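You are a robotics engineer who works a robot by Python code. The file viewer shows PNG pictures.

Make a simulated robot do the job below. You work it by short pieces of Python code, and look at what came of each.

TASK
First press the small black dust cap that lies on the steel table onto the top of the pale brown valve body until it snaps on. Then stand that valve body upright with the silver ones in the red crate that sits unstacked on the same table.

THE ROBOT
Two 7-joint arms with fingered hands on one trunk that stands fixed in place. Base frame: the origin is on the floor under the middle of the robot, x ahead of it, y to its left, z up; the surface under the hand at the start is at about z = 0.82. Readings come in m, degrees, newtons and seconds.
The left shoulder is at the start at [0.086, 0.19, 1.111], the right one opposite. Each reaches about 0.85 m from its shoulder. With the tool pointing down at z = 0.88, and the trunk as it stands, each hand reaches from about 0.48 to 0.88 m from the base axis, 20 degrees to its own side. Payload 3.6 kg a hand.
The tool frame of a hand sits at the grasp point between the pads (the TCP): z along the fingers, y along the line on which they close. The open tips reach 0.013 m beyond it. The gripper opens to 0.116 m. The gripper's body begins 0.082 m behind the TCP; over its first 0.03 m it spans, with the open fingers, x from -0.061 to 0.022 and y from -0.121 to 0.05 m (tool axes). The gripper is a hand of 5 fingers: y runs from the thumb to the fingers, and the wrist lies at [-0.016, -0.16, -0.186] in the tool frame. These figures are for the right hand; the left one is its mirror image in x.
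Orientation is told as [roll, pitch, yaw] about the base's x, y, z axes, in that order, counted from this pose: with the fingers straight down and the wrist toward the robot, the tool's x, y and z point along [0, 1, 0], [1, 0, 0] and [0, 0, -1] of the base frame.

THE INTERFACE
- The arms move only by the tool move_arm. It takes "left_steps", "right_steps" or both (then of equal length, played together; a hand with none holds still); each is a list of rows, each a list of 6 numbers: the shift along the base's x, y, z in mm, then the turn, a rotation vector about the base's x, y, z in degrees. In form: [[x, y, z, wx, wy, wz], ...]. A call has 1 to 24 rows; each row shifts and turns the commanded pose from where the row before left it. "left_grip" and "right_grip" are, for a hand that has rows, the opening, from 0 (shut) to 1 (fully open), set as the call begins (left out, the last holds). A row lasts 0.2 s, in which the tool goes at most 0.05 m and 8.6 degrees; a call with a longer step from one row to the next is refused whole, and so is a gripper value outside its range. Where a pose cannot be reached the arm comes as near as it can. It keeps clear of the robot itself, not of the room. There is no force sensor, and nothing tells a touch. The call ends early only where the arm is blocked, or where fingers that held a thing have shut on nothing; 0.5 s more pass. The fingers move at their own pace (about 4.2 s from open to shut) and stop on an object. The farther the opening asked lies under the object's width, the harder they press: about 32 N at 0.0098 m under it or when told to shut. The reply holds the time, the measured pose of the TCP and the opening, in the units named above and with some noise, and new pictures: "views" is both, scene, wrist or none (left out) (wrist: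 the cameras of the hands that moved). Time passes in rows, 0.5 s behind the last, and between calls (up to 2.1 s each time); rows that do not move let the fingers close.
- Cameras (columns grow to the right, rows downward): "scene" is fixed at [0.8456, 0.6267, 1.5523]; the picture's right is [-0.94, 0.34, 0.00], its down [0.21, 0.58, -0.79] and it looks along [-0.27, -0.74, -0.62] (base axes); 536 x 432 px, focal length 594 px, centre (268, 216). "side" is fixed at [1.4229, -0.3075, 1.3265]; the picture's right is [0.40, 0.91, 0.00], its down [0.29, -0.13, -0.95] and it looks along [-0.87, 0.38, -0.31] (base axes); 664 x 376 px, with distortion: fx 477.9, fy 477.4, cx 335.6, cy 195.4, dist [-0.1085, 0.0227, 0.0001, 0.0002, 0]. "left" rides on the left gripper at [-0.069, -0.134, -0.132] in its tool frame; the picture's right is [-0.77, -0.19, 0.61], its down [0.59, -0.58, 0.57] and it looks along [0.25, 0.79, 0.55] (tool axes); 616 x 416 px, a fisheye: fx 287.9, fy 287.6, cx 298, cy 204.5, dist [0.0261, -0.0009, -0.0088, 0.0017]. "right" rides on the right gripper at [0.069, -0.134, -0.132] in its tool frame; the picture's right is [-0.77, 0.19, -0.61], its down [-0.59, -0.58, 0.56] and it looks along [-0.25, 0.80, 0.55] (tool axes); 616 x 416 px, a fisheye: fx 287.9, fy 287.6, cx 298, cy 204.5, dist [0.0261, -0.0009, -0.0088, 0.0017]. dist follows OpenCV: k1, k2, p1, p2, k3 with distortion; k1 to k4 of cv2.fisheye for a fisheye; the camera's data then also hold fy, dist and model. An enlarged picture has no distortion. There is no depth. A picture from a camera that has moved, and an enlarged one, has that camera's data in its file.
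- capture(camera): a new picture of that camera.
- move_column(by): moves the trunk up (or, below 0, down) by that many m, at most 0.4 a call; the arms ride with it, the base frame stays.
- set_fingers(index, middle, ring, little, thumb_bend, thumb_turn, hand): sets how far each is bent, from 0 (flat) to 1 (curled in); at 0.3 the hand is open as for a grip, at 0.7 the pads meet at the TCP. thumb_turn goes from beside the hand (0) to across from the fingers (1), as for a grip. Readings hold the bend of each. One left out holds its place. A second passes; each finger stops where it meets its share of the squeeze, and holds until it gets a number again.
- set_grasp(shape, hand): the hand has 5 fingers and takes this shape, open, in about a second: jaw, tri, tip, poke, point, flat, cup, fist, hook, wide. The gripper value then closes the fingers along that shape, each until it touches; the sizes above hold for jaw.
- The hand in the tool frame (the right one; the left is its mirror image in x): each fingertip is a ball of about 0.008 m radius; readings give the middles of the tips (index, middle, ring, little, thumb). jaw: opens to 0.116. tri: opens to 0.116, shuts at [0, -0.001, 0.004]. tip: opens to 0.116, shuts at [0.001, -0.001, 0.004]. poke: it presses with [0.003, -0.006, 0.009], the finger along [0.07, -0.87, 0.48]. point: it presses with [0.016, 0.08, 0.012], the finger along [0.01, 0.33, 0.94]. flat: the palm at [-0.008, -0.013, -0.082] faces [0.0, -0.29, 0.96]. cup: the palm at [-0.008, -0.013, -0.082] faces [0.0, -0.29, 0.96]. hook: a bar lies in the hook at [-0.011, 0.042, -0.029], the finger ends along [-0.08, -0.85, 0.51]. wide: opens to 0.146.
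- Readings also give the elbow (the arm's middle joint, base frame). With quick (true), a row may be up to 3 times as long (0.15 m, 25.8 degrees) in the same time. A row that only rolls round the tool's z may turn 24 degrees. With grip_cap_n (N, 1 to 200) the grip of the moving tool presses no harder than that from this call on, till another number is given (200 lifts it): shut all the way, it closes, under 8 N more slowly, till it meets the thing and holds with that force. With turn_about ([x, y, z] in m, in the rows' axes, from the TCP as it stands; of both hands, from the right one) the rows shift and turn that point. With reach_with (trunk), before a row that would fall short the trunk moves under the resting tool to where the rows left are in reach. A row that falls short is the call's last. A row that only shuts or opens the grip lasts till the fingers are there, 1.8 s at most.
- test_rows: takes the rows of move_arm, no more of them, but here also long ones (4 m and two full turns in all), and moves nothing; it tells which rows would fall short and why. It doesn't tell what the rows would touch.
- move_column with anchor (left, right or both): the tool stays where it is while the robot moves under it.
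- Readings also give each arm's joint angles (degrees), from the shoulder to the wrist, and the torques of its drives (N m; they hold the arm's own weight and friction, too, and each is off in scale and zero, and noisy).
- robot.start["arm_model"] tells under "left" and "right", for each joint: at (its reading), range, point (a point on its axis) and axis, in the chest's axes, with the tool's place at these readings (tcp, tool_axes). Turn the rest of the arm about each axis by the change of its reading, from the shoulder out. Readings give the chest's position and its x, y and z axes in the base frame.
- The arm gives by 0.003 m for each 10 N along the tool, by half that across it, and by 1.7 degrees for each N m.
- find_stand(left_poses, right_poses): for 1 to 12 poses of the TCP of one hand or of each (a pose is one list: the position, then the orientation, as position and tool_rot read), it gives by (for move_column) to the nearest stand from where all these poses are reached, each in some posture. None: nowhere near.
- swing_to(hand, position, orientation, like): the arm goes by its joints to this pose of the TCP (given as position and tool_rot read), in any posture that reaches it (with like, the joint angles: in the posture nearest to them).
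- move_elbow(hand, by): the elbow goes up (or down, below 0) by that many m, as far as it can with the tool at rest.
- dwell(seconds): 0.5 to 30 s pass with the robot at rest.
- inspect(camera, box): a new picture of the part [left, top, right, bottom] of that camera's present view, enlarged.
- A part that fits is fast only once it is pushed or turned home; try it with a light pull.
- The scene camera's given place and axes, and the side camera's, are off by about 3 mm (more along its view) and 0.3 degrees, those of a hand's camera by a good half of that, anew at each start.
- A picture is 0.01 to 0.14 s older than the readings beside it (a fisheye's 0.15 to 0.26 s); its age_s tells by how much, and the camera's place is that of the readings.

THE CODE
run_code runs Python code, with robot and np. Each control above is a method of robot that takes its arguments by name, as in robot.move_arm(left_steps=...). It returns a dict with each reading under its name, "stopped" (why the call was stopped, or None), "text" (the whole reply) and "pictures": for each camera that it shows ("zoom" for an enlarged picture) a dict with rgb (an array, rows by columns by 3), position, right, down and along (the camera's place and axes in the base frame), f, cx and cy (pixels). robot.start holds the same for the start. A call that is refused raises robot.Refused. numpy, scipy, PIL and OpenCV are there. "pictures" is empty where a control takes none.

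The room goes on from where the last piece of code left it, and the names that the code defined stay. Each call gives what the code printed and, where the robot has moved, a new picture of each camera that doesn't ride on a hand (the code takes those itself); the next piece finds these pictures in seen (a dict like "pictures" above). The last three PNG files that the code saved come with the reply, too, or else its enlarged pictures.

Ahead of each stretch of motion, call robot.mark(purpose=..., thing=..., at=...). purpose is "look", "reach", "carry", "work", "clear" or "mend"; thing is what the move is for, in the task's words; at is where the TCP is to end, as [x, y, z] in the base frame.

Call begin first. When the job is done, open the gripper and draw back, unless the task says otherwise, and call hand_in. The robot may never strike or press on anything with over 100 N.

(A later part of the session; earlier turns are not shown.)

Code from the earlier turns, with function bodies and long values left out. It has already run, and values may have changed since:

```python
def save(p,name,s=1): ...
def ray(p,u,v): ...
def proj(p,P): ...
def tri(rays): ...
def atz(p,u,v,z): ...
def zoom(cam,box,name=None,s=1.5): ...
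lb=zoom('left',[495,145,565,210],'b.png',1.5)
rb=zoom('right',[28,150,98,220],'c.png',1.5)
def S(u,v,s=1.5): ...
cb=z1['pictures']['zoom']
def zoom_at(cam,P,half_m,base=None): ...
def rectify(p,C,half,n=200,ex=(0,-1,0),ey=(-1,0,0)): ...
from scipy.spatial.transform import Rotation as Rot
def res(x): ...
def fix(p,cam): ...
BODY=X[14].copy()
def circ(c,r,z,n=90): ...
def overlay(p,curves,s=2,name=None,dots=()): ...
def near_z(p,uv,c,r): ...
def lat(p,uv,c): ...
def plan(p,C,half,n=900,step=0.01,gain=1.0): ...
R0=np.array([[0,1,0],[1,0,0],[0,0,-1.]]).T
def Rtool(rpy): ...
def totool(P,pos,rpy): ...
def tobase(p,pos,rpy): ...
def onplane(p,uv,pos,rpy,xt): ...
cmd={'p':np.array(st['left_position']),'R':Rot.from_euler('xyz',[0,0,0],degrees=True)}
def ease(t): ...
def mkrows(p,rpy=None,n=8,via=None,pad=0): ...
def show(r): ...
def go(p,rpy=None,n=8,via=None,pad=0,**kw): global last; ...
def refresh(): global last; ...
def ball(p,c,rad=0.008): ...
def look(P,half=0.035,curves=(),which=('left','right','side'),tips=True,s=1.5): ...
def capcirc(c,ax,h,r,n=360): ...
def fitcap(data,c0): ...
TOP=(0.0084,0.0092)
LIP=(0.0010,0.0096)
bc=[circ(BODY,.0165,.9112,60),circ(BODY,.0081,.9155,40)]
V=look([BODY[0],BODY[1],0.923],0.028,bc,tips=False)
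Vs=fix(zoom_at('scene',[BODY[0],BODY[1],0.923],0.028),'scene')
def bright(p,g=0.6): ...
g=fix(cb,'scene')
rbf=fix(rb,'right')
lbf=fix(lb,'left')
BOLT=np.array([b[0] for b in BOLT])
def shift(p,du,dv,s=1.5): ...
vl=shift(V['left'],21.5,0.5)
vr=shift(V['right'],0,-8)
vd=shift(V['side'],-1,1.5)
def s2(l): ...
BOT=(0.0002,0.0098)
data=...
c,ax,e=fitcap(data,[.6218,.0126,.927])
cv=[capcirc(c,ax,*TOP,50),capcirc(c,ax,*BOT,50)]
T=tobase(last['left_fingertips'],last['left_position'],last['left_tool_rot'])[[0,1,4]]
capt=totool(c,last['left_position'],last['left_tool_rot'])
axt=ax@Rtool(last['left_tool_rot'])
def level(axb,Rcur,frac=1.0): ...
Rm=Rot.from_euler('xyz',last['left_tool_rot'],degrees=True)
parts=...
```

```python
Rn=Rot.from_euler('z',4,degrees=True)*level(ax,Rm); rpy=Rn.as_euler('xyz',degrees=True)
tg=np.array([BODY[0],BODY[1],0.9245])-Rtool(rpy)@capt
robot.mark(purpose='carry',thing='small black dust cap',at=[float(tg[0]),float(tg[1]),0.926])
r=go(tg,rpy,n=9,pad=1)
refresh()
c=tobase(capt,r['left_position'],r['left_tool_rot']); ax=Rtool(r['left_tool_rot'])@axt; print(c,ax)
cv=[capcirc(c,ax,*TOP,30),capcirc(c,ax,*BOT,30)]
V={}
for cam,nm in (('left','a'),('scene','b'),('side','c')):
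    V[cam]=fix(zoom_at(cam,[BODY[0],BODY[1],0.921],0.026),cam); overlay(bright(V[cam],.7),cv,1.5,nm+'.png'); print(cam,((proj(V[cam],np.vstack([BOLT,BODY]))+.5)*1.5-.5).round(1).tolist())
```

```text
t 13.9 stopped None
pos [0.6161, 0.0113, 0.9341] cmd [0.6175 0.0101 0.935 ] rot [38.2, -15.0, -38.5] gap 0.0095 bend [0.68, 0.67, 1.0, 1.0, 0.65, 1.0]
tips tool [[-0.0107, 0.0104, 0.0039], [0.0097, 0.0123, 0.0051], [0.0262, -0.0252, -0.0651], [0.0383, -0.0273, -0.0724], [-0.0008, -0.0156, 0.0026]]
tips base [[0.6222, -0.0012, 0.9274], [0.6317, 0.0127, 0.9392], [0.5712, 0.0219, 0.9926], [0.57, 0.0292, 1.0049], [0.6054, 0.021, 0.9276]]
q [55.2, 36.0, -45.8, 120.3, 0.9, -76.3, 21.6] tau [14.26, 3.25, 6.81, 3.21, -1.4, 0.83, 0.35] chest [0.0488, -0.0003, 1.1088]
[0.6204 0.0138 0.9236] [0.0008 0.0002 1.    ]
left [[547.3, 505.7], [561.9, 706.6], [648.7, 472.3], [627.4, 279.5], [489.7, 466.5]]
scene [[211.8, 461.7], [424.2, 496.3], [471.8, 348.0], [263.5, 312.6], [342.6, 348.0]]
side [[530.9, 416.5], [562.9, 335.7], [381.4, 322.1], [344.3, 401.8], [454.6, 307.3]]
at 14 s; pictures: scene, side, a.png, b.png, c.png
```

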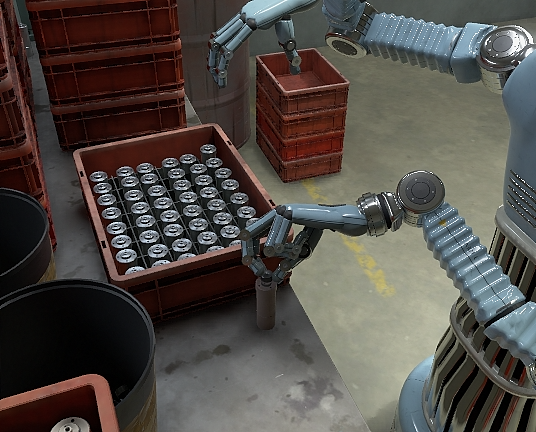

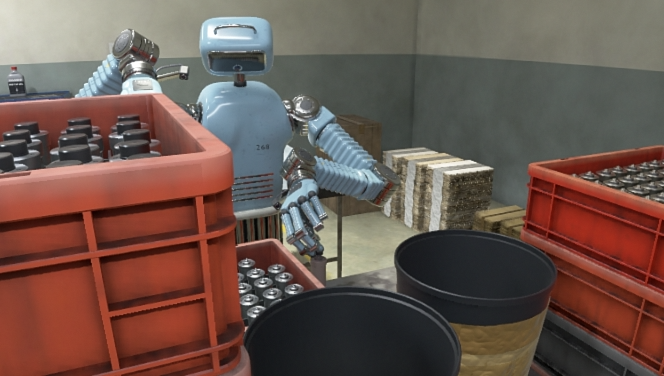

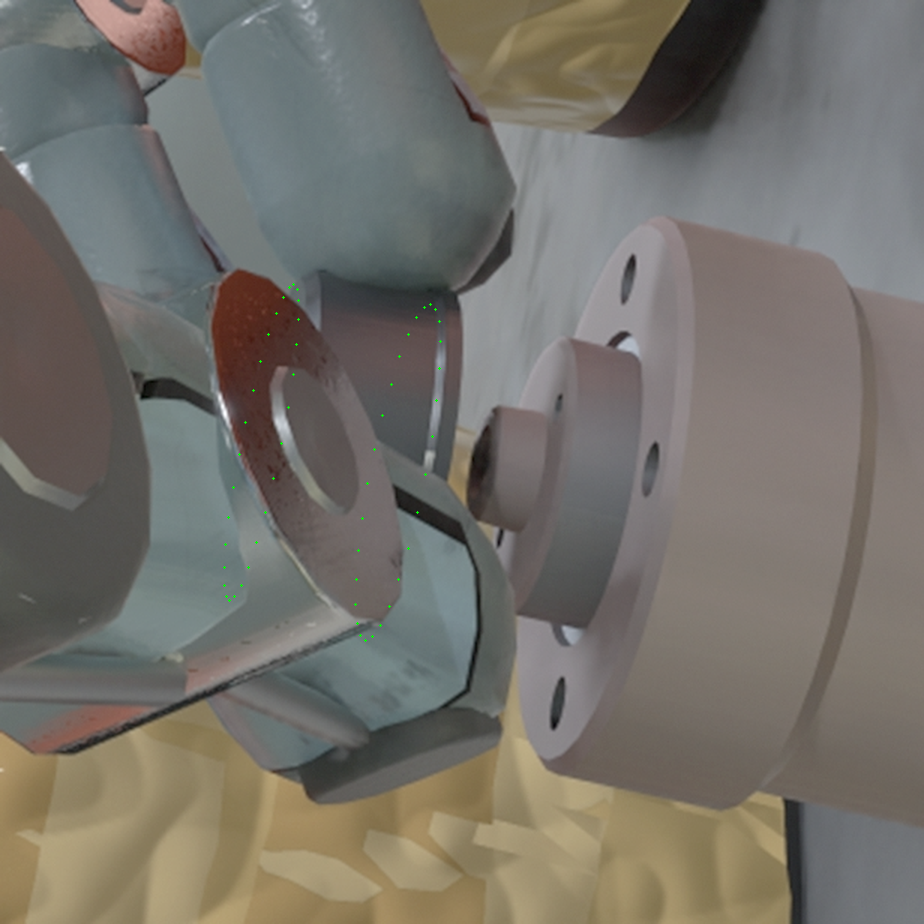

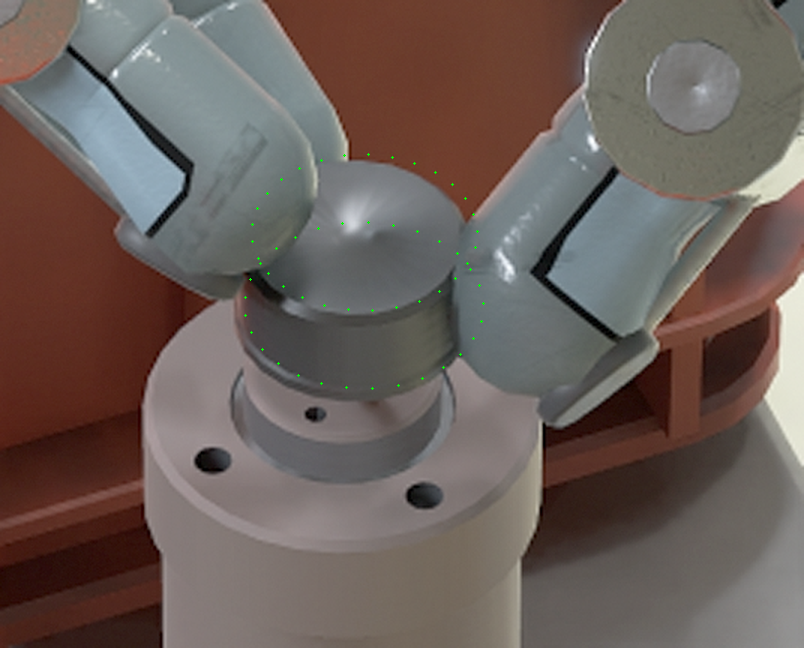

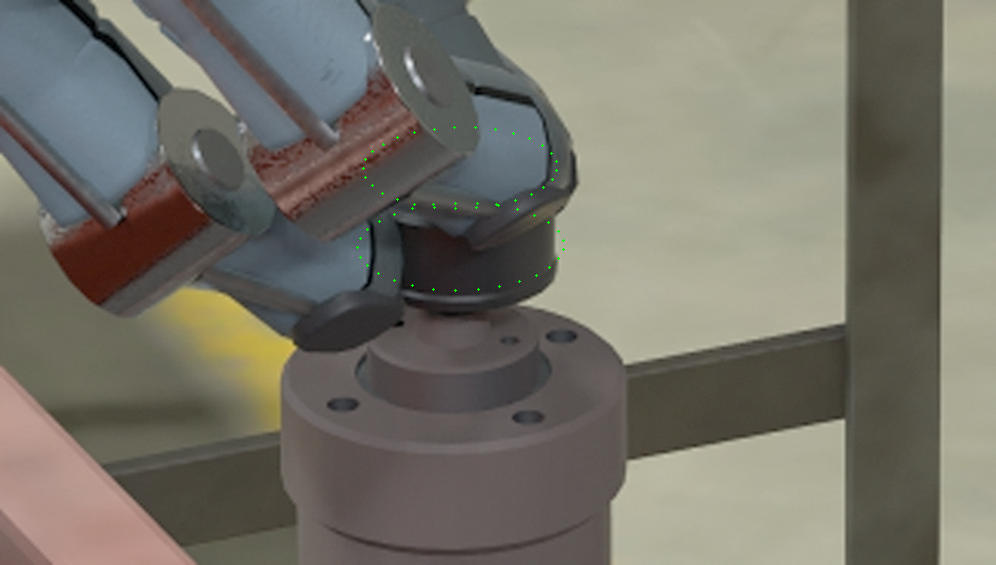

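```python
vl=shift(V['left'],0,-3); vs=V['scene']; vd=shift(V['side'],-2,1.5)
TOP=(0.0082,0.0091); BOT=(0.0001,0.0097)
data=[(vl,TOP,[(313,285),(313,315)]),(vl,LIP,[(443,300),(443,340),(439,400),(432,450)]),(vl,BOT,[(460,305),(463,345),(459,410),(449,470)]),
(vd,BOT,[(405,306),(430,311),(460,312),(500,306),(535,293),(552,277)]),(vd,LIP,[(410,297),(460,302),(510,294),(550,273)]),
(vs,BOT,[(243,343),(270,374),(310,394),(355,400),(400,393),(440,373)]),(vs,TOP,[(262,280),(290,302),(355,317),(420,301),(450,276),(360,160),(400,165),(440,187),(462,218),(320,165)])]
c,ax,e=fitcap(data,[.6218,.0126,.923]); print(c,ax,e,np.degrees(np.arccos(ax[2])))
c2,ax2,e=fitcap(data[3:],[.6218,.0126,.923]); print(c2,ax2,e)
print('tool',totool(c,last['left_position'],last['left_tool_rot']),ax@Rtool(last['left_tool_rot']))
print('nail low',tri([ray(vl,*S(513,245)),ray(vd,*S(312,350))]))
cv=[capcirc(c,ax,*TOP,50),capcirc(c,ax,*BOT,50)]
for p,nm in ((vl,'a'),(vs,'b'),(vd,'c')): overlay(bright(p,.7),cv+[circ(BODY,.0081,.9155,40)],1.5,nm+'.png')
```

```text
[0.6207 0.0129 0.9222] [0.034  0.0146 0.9993] 0.21717031119601868 2.122657965518743
[0.6207 0.0129 0.9222] [0.0338 0.0049 0.9994] 0.2218212126602457
tool [-0.0043 -0.0005  0.0121] [ 0.6197  0.2756 -0.7348]
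nail low (array([ 0.6239, -0.0014,  0.9184]), [1.4, 1.4])
at 14 s; pictures: a.png, b.png, c.png
```

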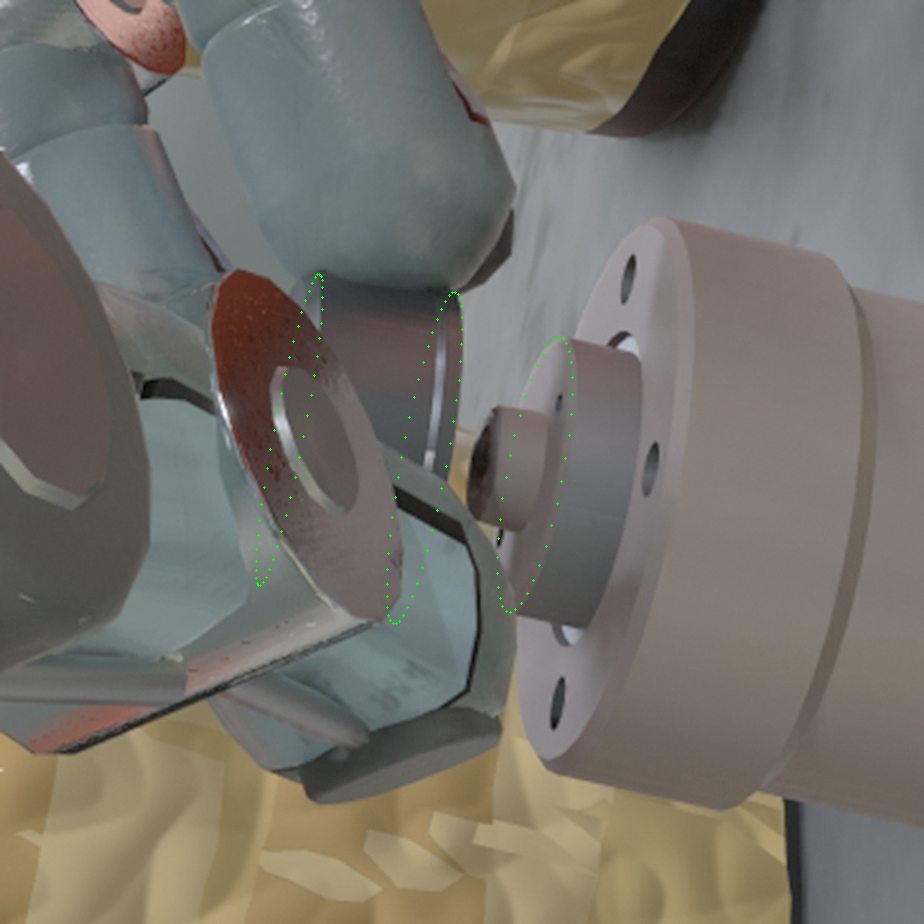

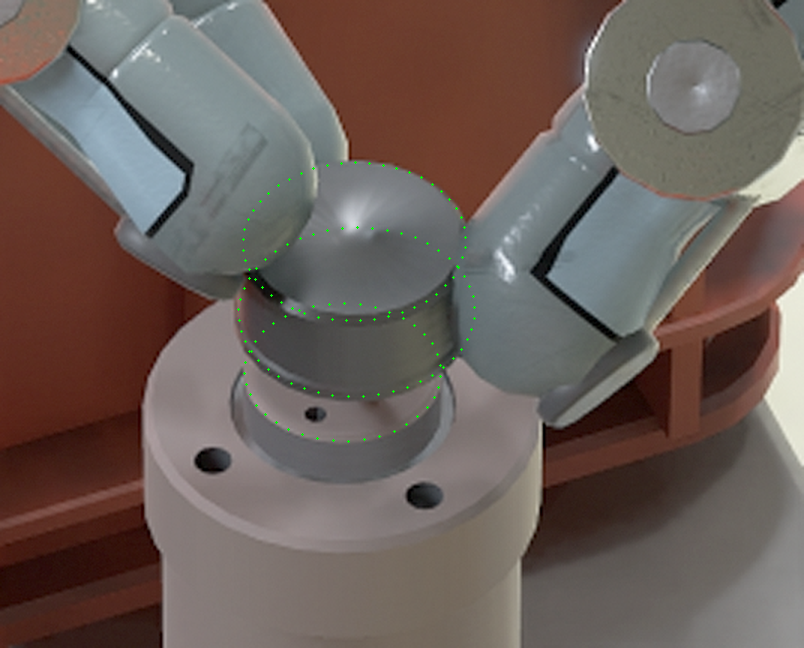

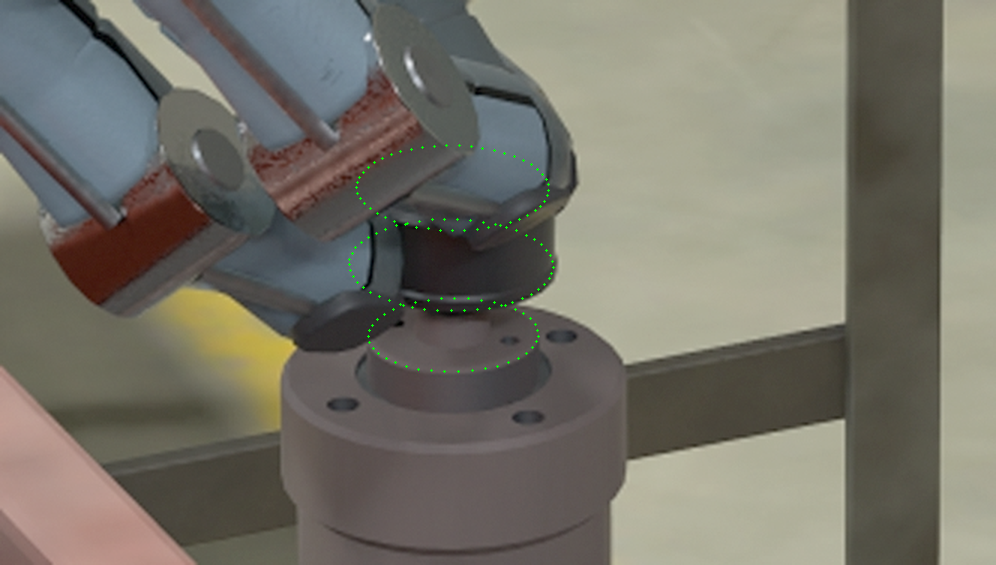

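```python
capt=totool(c,last['left_position'],last['left_tool_rot']); axt=ax@Rtool(last['left_tool_rot'])
def nudge(d,rv=(0,0,0),n=3,**kw):
    Rn=Rot.from_rotvec(rv,degrees=True)*cmd['R']
    cp=cmd['p']+cmd['R'].as_matrix()@R0@capt
    return go(cp+np.array(d)/1000-Rn.as_matrix()@R0@capt,Rn.as_euler('xyz',degrees=True),n=n,**kw)
def look3(cv=(),z=0.918,half=0.024,P=None,which=('left','scene','side')):
    global V
    refresh(); V={}
    for cam,nm in zip(which,'abc'):
        V[cam]=fix(zoom_at(cam,P if P is not None else [BODY[0],BODY[1],z],half),cam); overlay(bright(V[cam],.7),cv,1.5,nm+'.png'); print(cam,((proj(V[cam],np.vstack([BOLT,BODY]))+.5)*1.5-.5).round(1).tolist())
r=nudge([0.3,0.2,-5.2],[0.4,-1.8,0],n=4,pad=1)
c0=np.array([.6217,.0126,.917]); up=np.array([0,0,1.])
look3([capcirc(c0,up,*TOP,30),capcirc(c0,up,*BOT,30)])
```

```text
t 15.2 stopped None
pos [0.6163, 0.0113, 0.9293] cmd [0.6174 0.0102 0.9296] rot [39.5, -16.0, -39.0] gap 0.0095 bend [0.68, 0.67, 1.0, 1.0, 0.65, 1.0]
tips tool [[-0.0107, 0.0104, 0.0039], [0.0097, 0.0123, 0.0051], [0.0262, -0.0252, -0.0651], [0.0383, -0.0273, -0.0724], [-0.0008, -0.0156, 0.0026]]
tips base [[0.6225, -0.0012, 0.9227], [0.6318, 0.0126, 0.9348], [0.5698, 0.0217, 0.9867], [0.5683, 0.0289, 0.9989], [0.6058, 0.0211, 0.9226]]
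q [54.0, 35.9, -46.9, 120.3, -2.3, -75.1, 22.1] tau [14.52, 2.83, 6.5, 2.95, -1.5, 0.96, 0.32] chest [0.0488, -0.0003, 1.1088]
left [[510.8, 494.8], [517.2, 696.4], [596.2, 457.6], [583.8, 264.6], [443.7, 454.1]]
scene [[190.3, 450.3], [415.7, 487.0], [466.1, 329.7], [245.2, 292.2], [329.1, 329.7]]
side [[531.0, 398.8], [564.1, 315.3], [376.4, 301.3], [338.0, 383.7], [452.0, 286.0]]
at 15 s; pictures: scene, side, a.png, b.png, c.png
```

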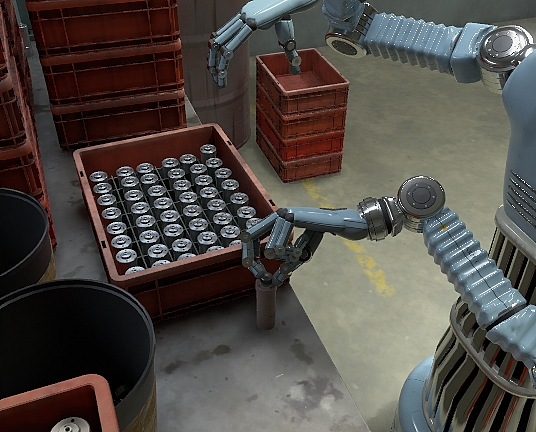

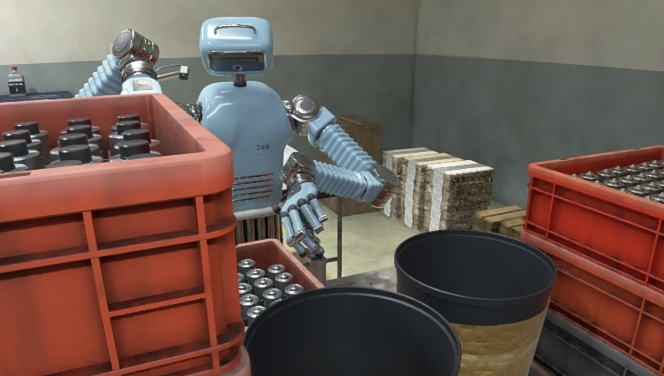

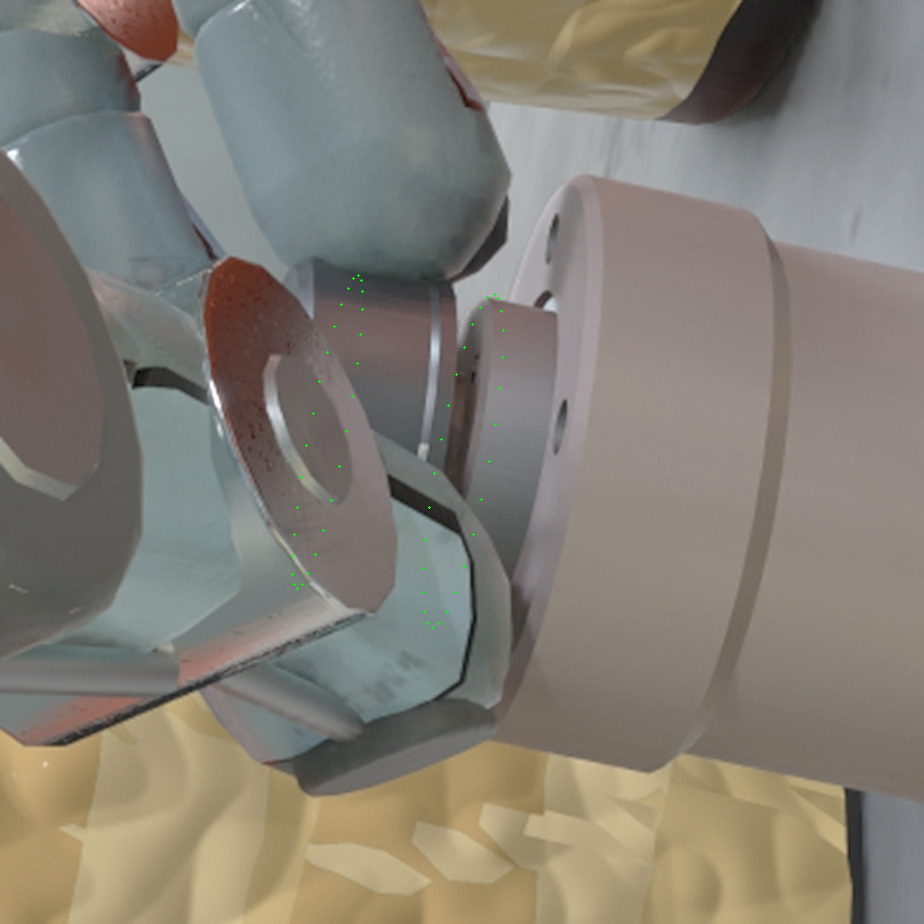

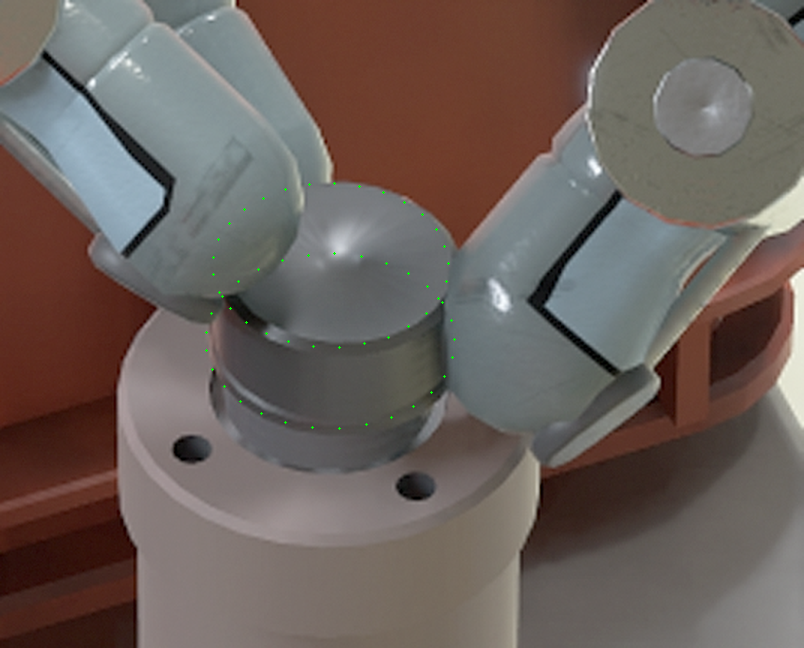

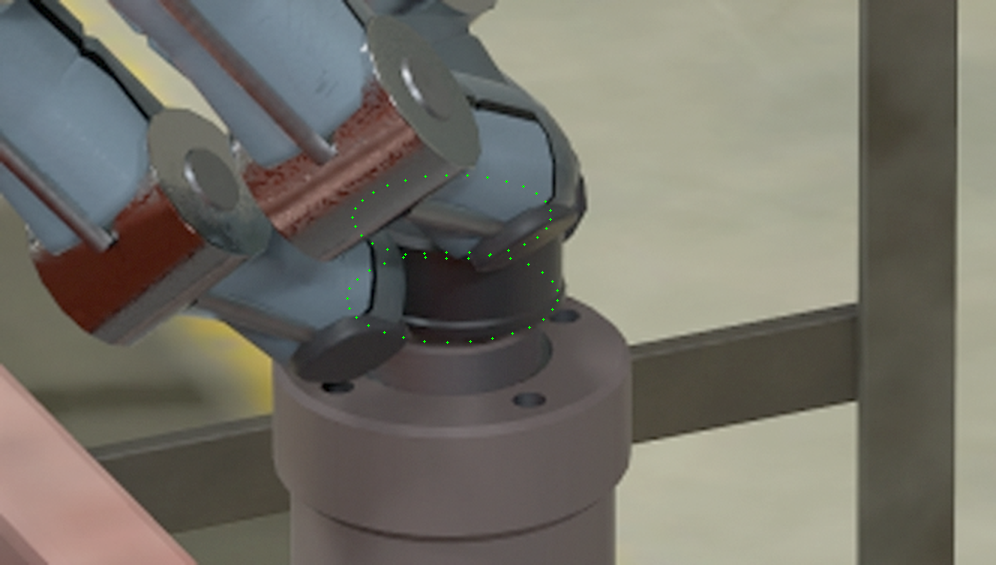

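```python
vl=shift(V['left'],-34,-29); vs=V['scene']; vd=shift(V['side'],-1.5,1.5)
data=[(vl,TOP,[(305,277),(305,305)]),(vl,LIP,[(436,292),(436,340),(431,400),(425,445)]),(vl,BOT,[(453,295),(456,340),(451,410),(443,460)]),
(vd,BOT,[(410,331),(440,337),(470,337),(510,331),(545,317),(563,297)]),(vd,LIP,[(415,322),(470,327),(520,318),(559,295)]),
(vs,BOT,[(222,375),(250,405),(290,422),(335,427),(385,419),(425,398)]),(vs,TOP,[(240,309),(275,335),(335,347),(400,334),(438,302),(340,183),(385,189),(425,212),(451,245),(305,187)])]
c,ax,e=fitcap(data,[.6218,.0126,.917]); print(c,ax,e,np.degrees(np.arccos(ax[2])))
c2,ax2,e=fitcap(data[3:],[.6218,.0126,.917]); print(c2,ax2,e)
```

```text
[0.6215 0.0133 0.9176] [0.0108 0.0017 0.9999] 0.16663165789635329 0.6256927129755153
[0.6214 0.0134 0.9177] [ 0.019  -0.0086  0.9998] 0.11939363074952893
at 15 s; pictures: none, as the robot has not moved
```

```python
robot.mark(purpose='work',thing='small black dust cap',at=[0.6165,0.0105,0.9262])
p0=cmd['p'].copy()
r=go(p0+np.array([0.2,-0.8,-3.0])/1000,n=4,via=[p0+np.array([0.3,-1.1,-0.3])/1000],pad=1)
c0=np.array([.6217,.0126,.9146])
look3([capcirc(c0,up,*TOP,30),capcirc(c0,up,*BOT,30)])
```

```text
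t 16.6 stopped None
pos [0.6159, 0.0092, 0.9267] cmd [0.6176 0.0094 0.9266] rot [39.7, -16.1, -39.0] gap 0.0093 bend [0.68, 0.67, 1.0, 1.0, 0.65, 1.0]
tips tool [[-0.0095, 0.0111, 0.0043], [0.0097, 0.0123, 0.0051], [0.0259, -0.0244, -0.0633], [0.0384, -0.0276, -0.0699], [-0.0008, -0.0156, 0.0026]]
tips base [[0.6233, -0.0027, 0.9208], [0.6313, 0.0105, 0.9323], [0.5707, 0.0194, 0.9826], [0.5689, 0.0278, 0.9943], [0.6055, 0.019, 0.92]]
q [53.8, 35.7, -47.1, 120.0, -2.8, -74.9, 22.2] tau [12.1, 3.4, 5.67, 2.77, -0.82, 0.63, 0.42] chest [0.0486, -0.0002, 1.1088]
left [[521.2, 497.9], [521.5, 698.9], [597.9, 459.8], [592.0, 267.3], [449.9, 456.5]]
scene [[190.3, 450.3], [415.7, 487.0], [466.1, 329.7], [245.2, 292.2], [329.1, 329.7]]
side [[531.0, 398.8], [564.1, 315.3], [376.4, 301.3], [338.0, 383.7], [452.0, 286.0]]
at 17 s; pictures: scene, side, a.png, b.png, c.png
```

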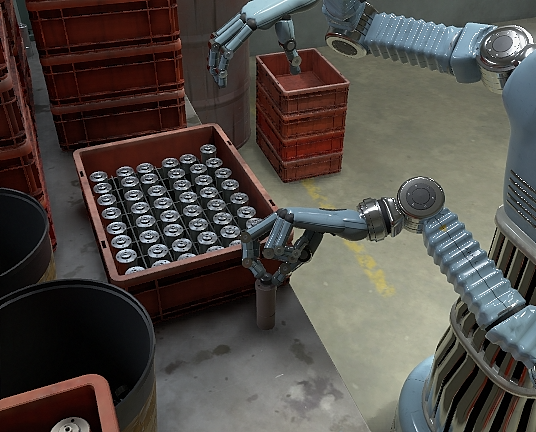

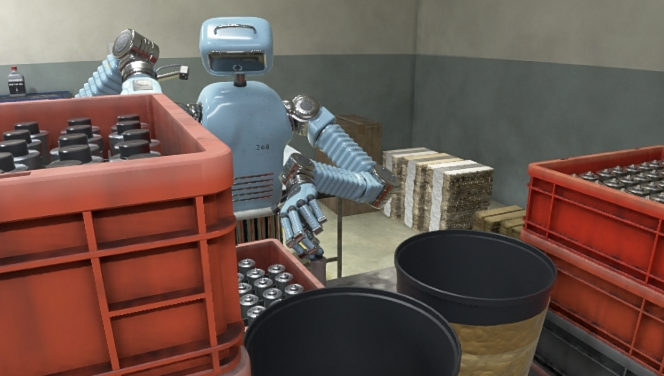

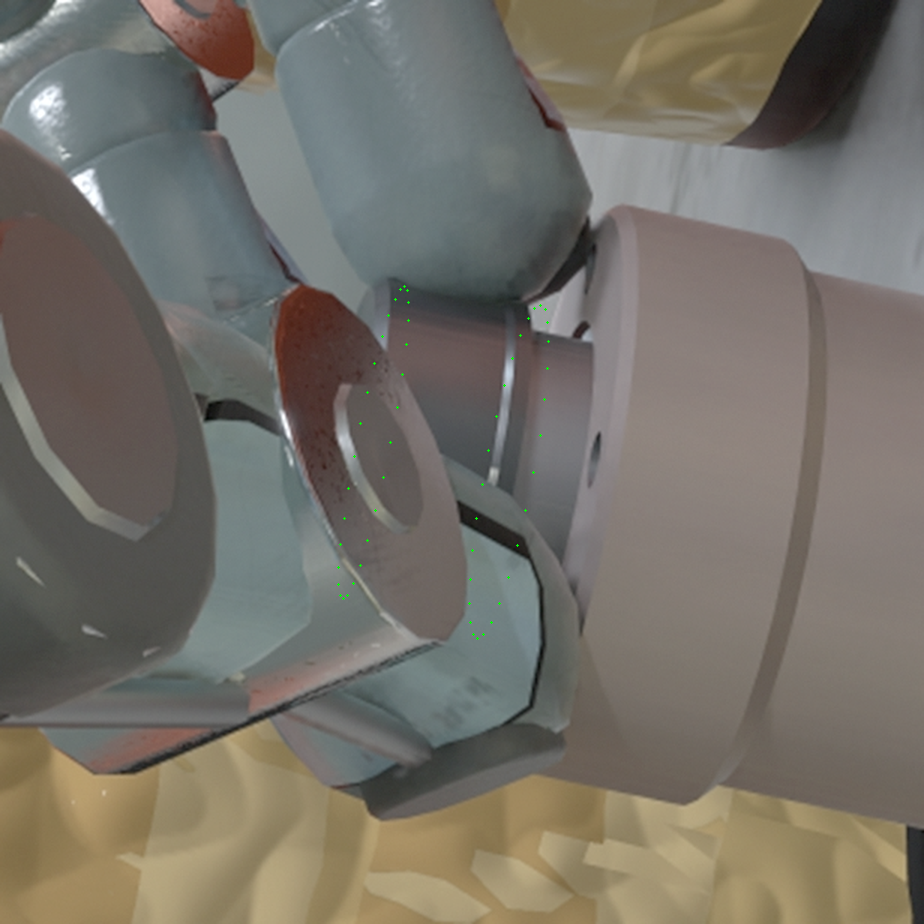

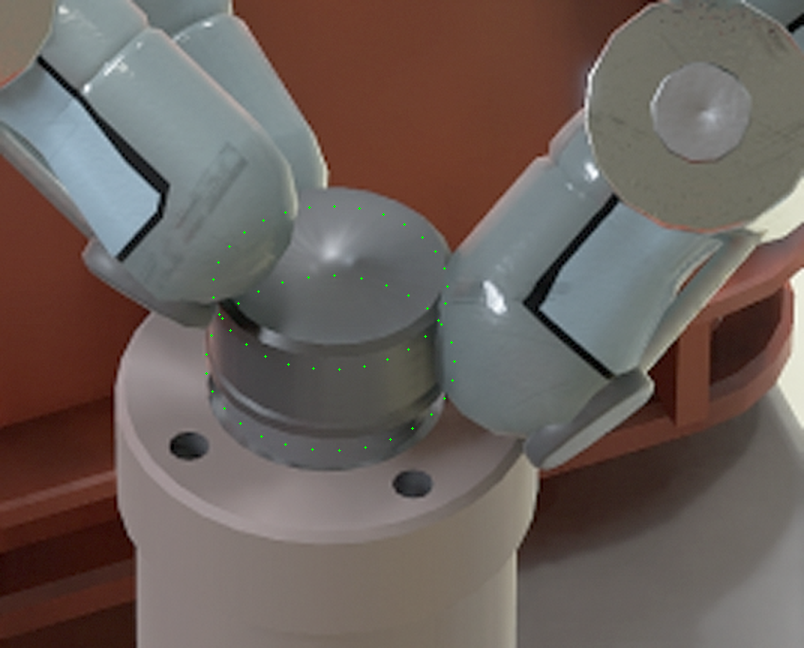

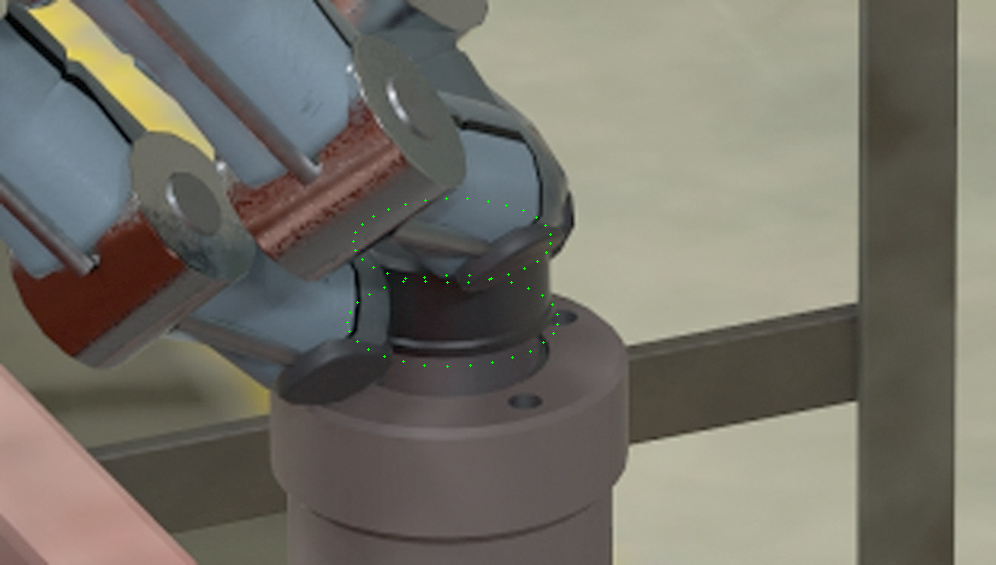

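```python
vs=shift(V['scene'],1,-0.5); vd=shift(V['side'],-1.5,1.5)
b0=tri([ray(vs,*S(188,446)),ray(vd,*S(525,402))])[0]; b1=tri([ray(vs,*S(412,484)),ray(vd,*S(560,317))])[0]
print(b0-BOLT[0],b1-BOLT[1])
data=[(vd,BOT,[(395,351),(425,356),(455,356),(495,350),(530,337),(550,316)]),(vd,LIP,[(400,342),(450,347),(500,339),(545,315)]),
(vs,BOT,[(213,372),(245,407),(285,425),(330,429),(380,421),(420,400)]),(vs,TOP,[(235,312),(270,336),(330,349),(395,335),(432,305),(335,187),(380,194),(420,218),(445,250),(300,191)])]
c2,ax2,e=fitcap(data,[.6218,.0126,.917]); print(c2,ax2,e)
pr=fix(zoom_at('right',[BODY[0],BODY[1],.916],.024),'right'); overlay(bright(pr,.7),[],1.5,'a.png')
```

```text
[ 0.0001 -0.0005  0.    ] [ 0.0002 -0.0003  0.0001]
[0.6216 0.0121 0.916 ] [ 0.0084 -0.0207  0.9998] 0.12511501660359953
at 17 s; pictures: a.png
```

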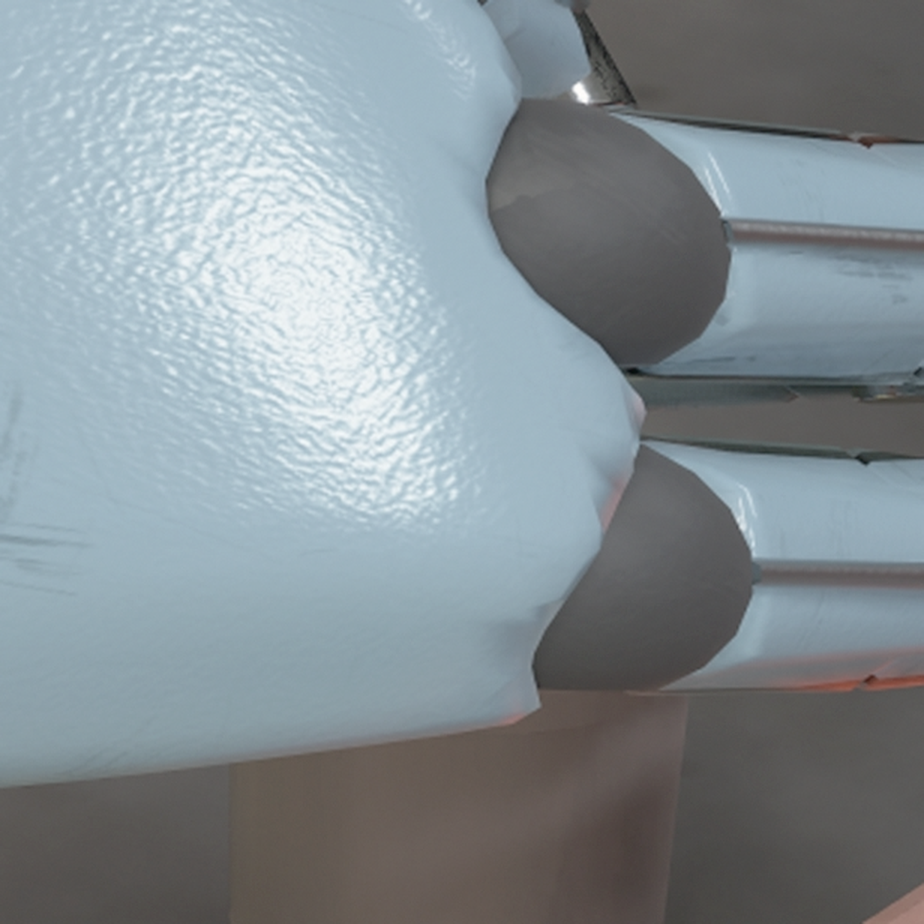

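```python
robot.mark(purpose='clear',thing='small black dust cap',at=[0.6172,0.0098,0.930])
r=go(cmd['p']+np.array([0,0.2,1.0])/1000,n=1)
r=go(cmd['p']+np.array([0,0,2.5])/1000,n=2,pad=1,left_grip=0.2)
c0=np.array([.6217,.0126,.9157])
look3([capcirc(c0,up,*TOP,30),capcirc(c0,up,*BOT,30)])
```

```text
t 17.1 stopped None
pos [0.6161, 0.0097, 0.9268] cmd [0.6176 0.0096 0.9276] rot [39.6, -16.2, -39.0] gap 0.0089 bend [0.68, 0.67, 1.0, 1.0, 0.65, 1.0]
tips tool [[-0.0095, 0.0111, 0.0043], [0.01, 0.0119, 0.0049], [0.0256, -0.0248, -0.0643], [0.0377, -0.0262, -0.072], [-0.0008, -0.0156, 0.0026]]
tips base [[0.6235, -0.0022, 0.9209], [0.6312, 0.0114, 0.9326], [0.5699, 0.0197, 0.9831], [0.5687, 0.0264, 0.9958], [0.6057, 0.0195, 0.92]]
q [53.9, 35.8, -47.0, 120.0, -2.6, -74.9, 22.1] tau [13.94, 3.61, 6.19, 3.3, -1.08, 0.72, 0.31] chest [0.0487, -0.0003, 1.1088]
t 18.1 stopped None
pos [0.6176, 0.0108, 0.9281] cmd [0.6176 0.0096 0.9301] rot [39.6, -16.2, -39.0] gap 0.0183 bend [0.61, 0.62, 0.98, 1.0, 0.65, 1.0]
tips tool [[-0.0109, 0.0203, 0.0046], [0.0096, 0.0207, 0.0051], [0.026, -0.0266, -0.058], [0.0379, -0.0289, -0.0656], [0.0002, -0.0183, 0.0043]]
tips base [[0.6316, -0.0076, 0.9237], [0.6393, 0.0069, 0.936], [0.5738, 0.0245, 0.9795], [0.5719, 0.0316, 0.9918], [0.6065, 0.0235, 0.9199]]
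q [54.1, 35.7, -46.8, 120.1, -2.3, -75.2, 22.0] tau [13.69, 3.36, 6.56, 3.16, -1.45, 0.93, 0.39] chest [0.0488, -0.0003, 1.1088]
left [[513.7, 499.1], [516.7, 700.3], [593.8, 462.7], [585.2, 270.0], [444.5, 458.8]]
scene [[190.3, 450.3], [415.7, 487.0], [466.1, 329.7], [245.2, 292.2], [329.1, 329.7]]
side [[531.0, 398.8], [564.1, 315.3], [376.4, 301.3], [338.0, 383.7], [452.0, 286.0]]
at 18 s; pictures: scene, side, a.png, b.png, c.png
```

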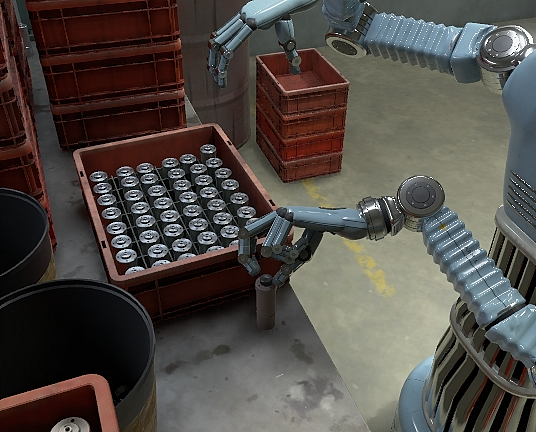

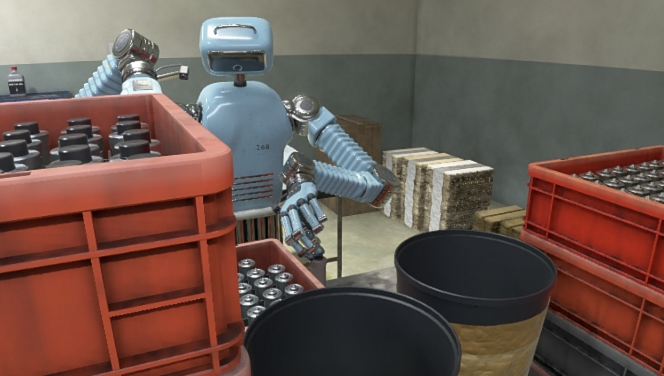

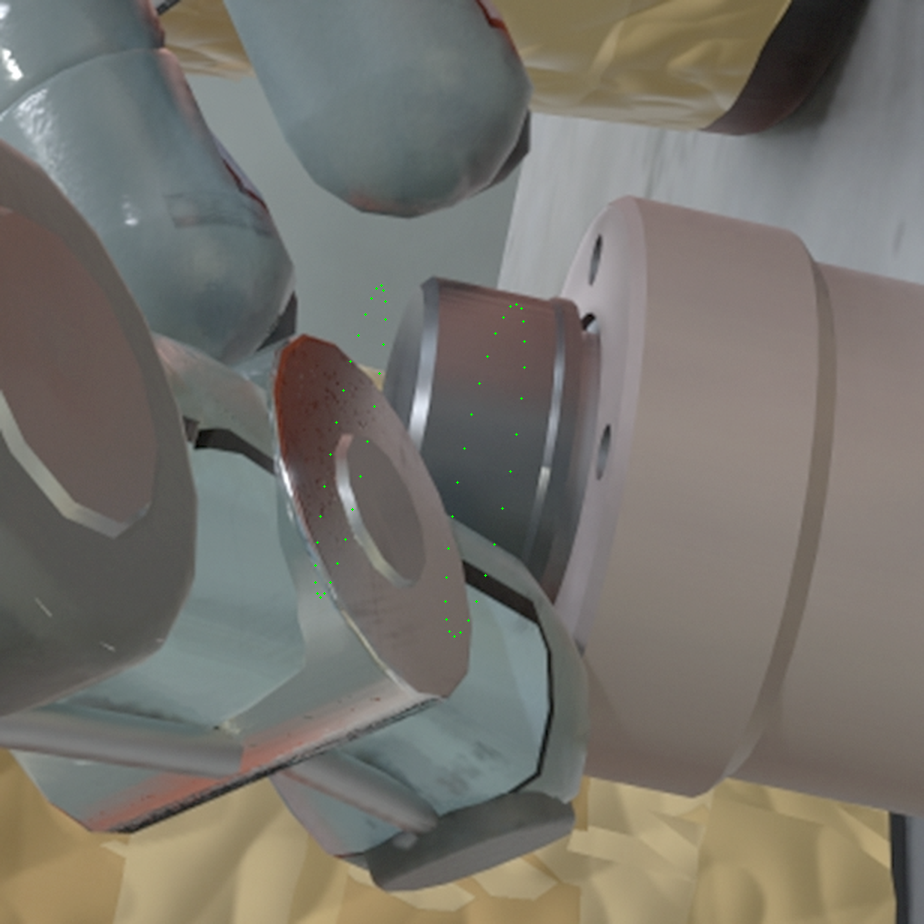

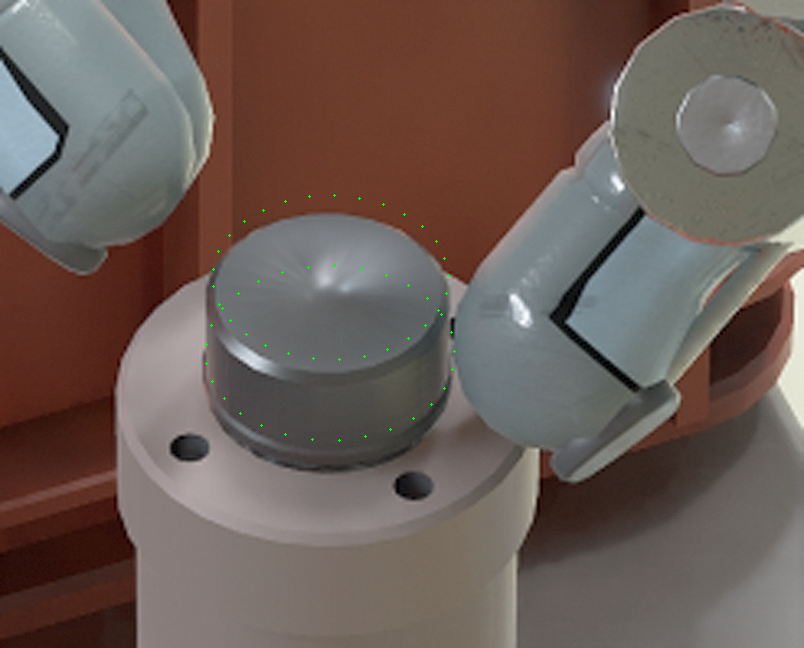

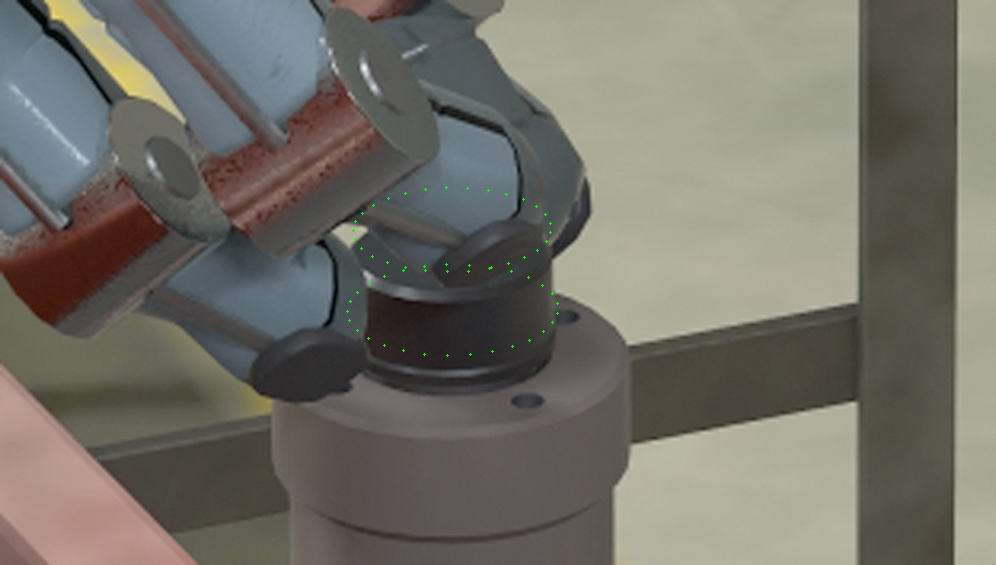

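```python
BODY=np.array([0.6218,0.0123,0.9182])
it=np.array(last['left_fingertips'][0])+[0,0.0015,0]
tg=np.array([BODY[0],BODY[1],0.935])-Rtool([0,0,-35])@it
robot.mark(purpose='reach',thing='small black dust cap',at=[float(x) for x in tg])
p0=cmd['p'].copy()
r=go(tg,[0,0,-35],n=10,via=[p0+[-0.003,0.002,0.014],p0+[-0.004,0.008,0.022]])
print(tobase(it,r['left_position'],r['left_tool_rot']))
c0=np.array([BODY[0],BODY[1],.9117])
look3([capcirc(c0,up,*TOP,30),capcirc(c0,up,*BOT,30)],which=('left','right','side'))
```

```text
t 20.6 stopped None
pos [0.6103, 0.0334, 0.9387] cmd [0.6102 0.0337 0.9396] rot [0.0, -0.1, -35.2] gap 0.0233 bend [0.62, 0.62, 0.95, 0.96, 0.61, 1.0]
tips tool [[-0.009, 0.0191, 0.0053], [0.0099, 0.02, 0.0057], [0.0261, -0.0265, -0.0509], [0.0369, -0.0291, -0.0597], [0.0002, -0.0208, 0.0048]]
tips base [[0.6207, 0.015, 0.9334], [0.6324, 0.03, 0.933], [0.6036, 0.0701, 0.9896], [0.6077, 0.0804, 0.9983], [0.5934, 0.0455, 0.9339]]
q [58.1, 39.0, -24.7, 106.5, 50.1, -78.4, 18.0] tau [16.25, 4.69, 6.33, 2.53, -0.53, 1.34, 0.27] chest [0.0489, -0.0002, 1.1088]
[0.6218 0.0119 0.9341]
left [[357.4, 492.5], [435.8, 678.9], [654.1, 517.2], [563.2, 336.2], [445.9, 452.5]]
right [[575.9, 443.2], [297.9, 448.1], [358.2, 602.4], [636.9, 592.1], [476.7, 475.0]]
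side [[531.0, 398.8], [564.1, 315.3], [376.4, 301.3], [338.0, 383.7], [449.5, 286.5]]
at 21 s; pictures: scene, side, a.png, b.png, c.png
```

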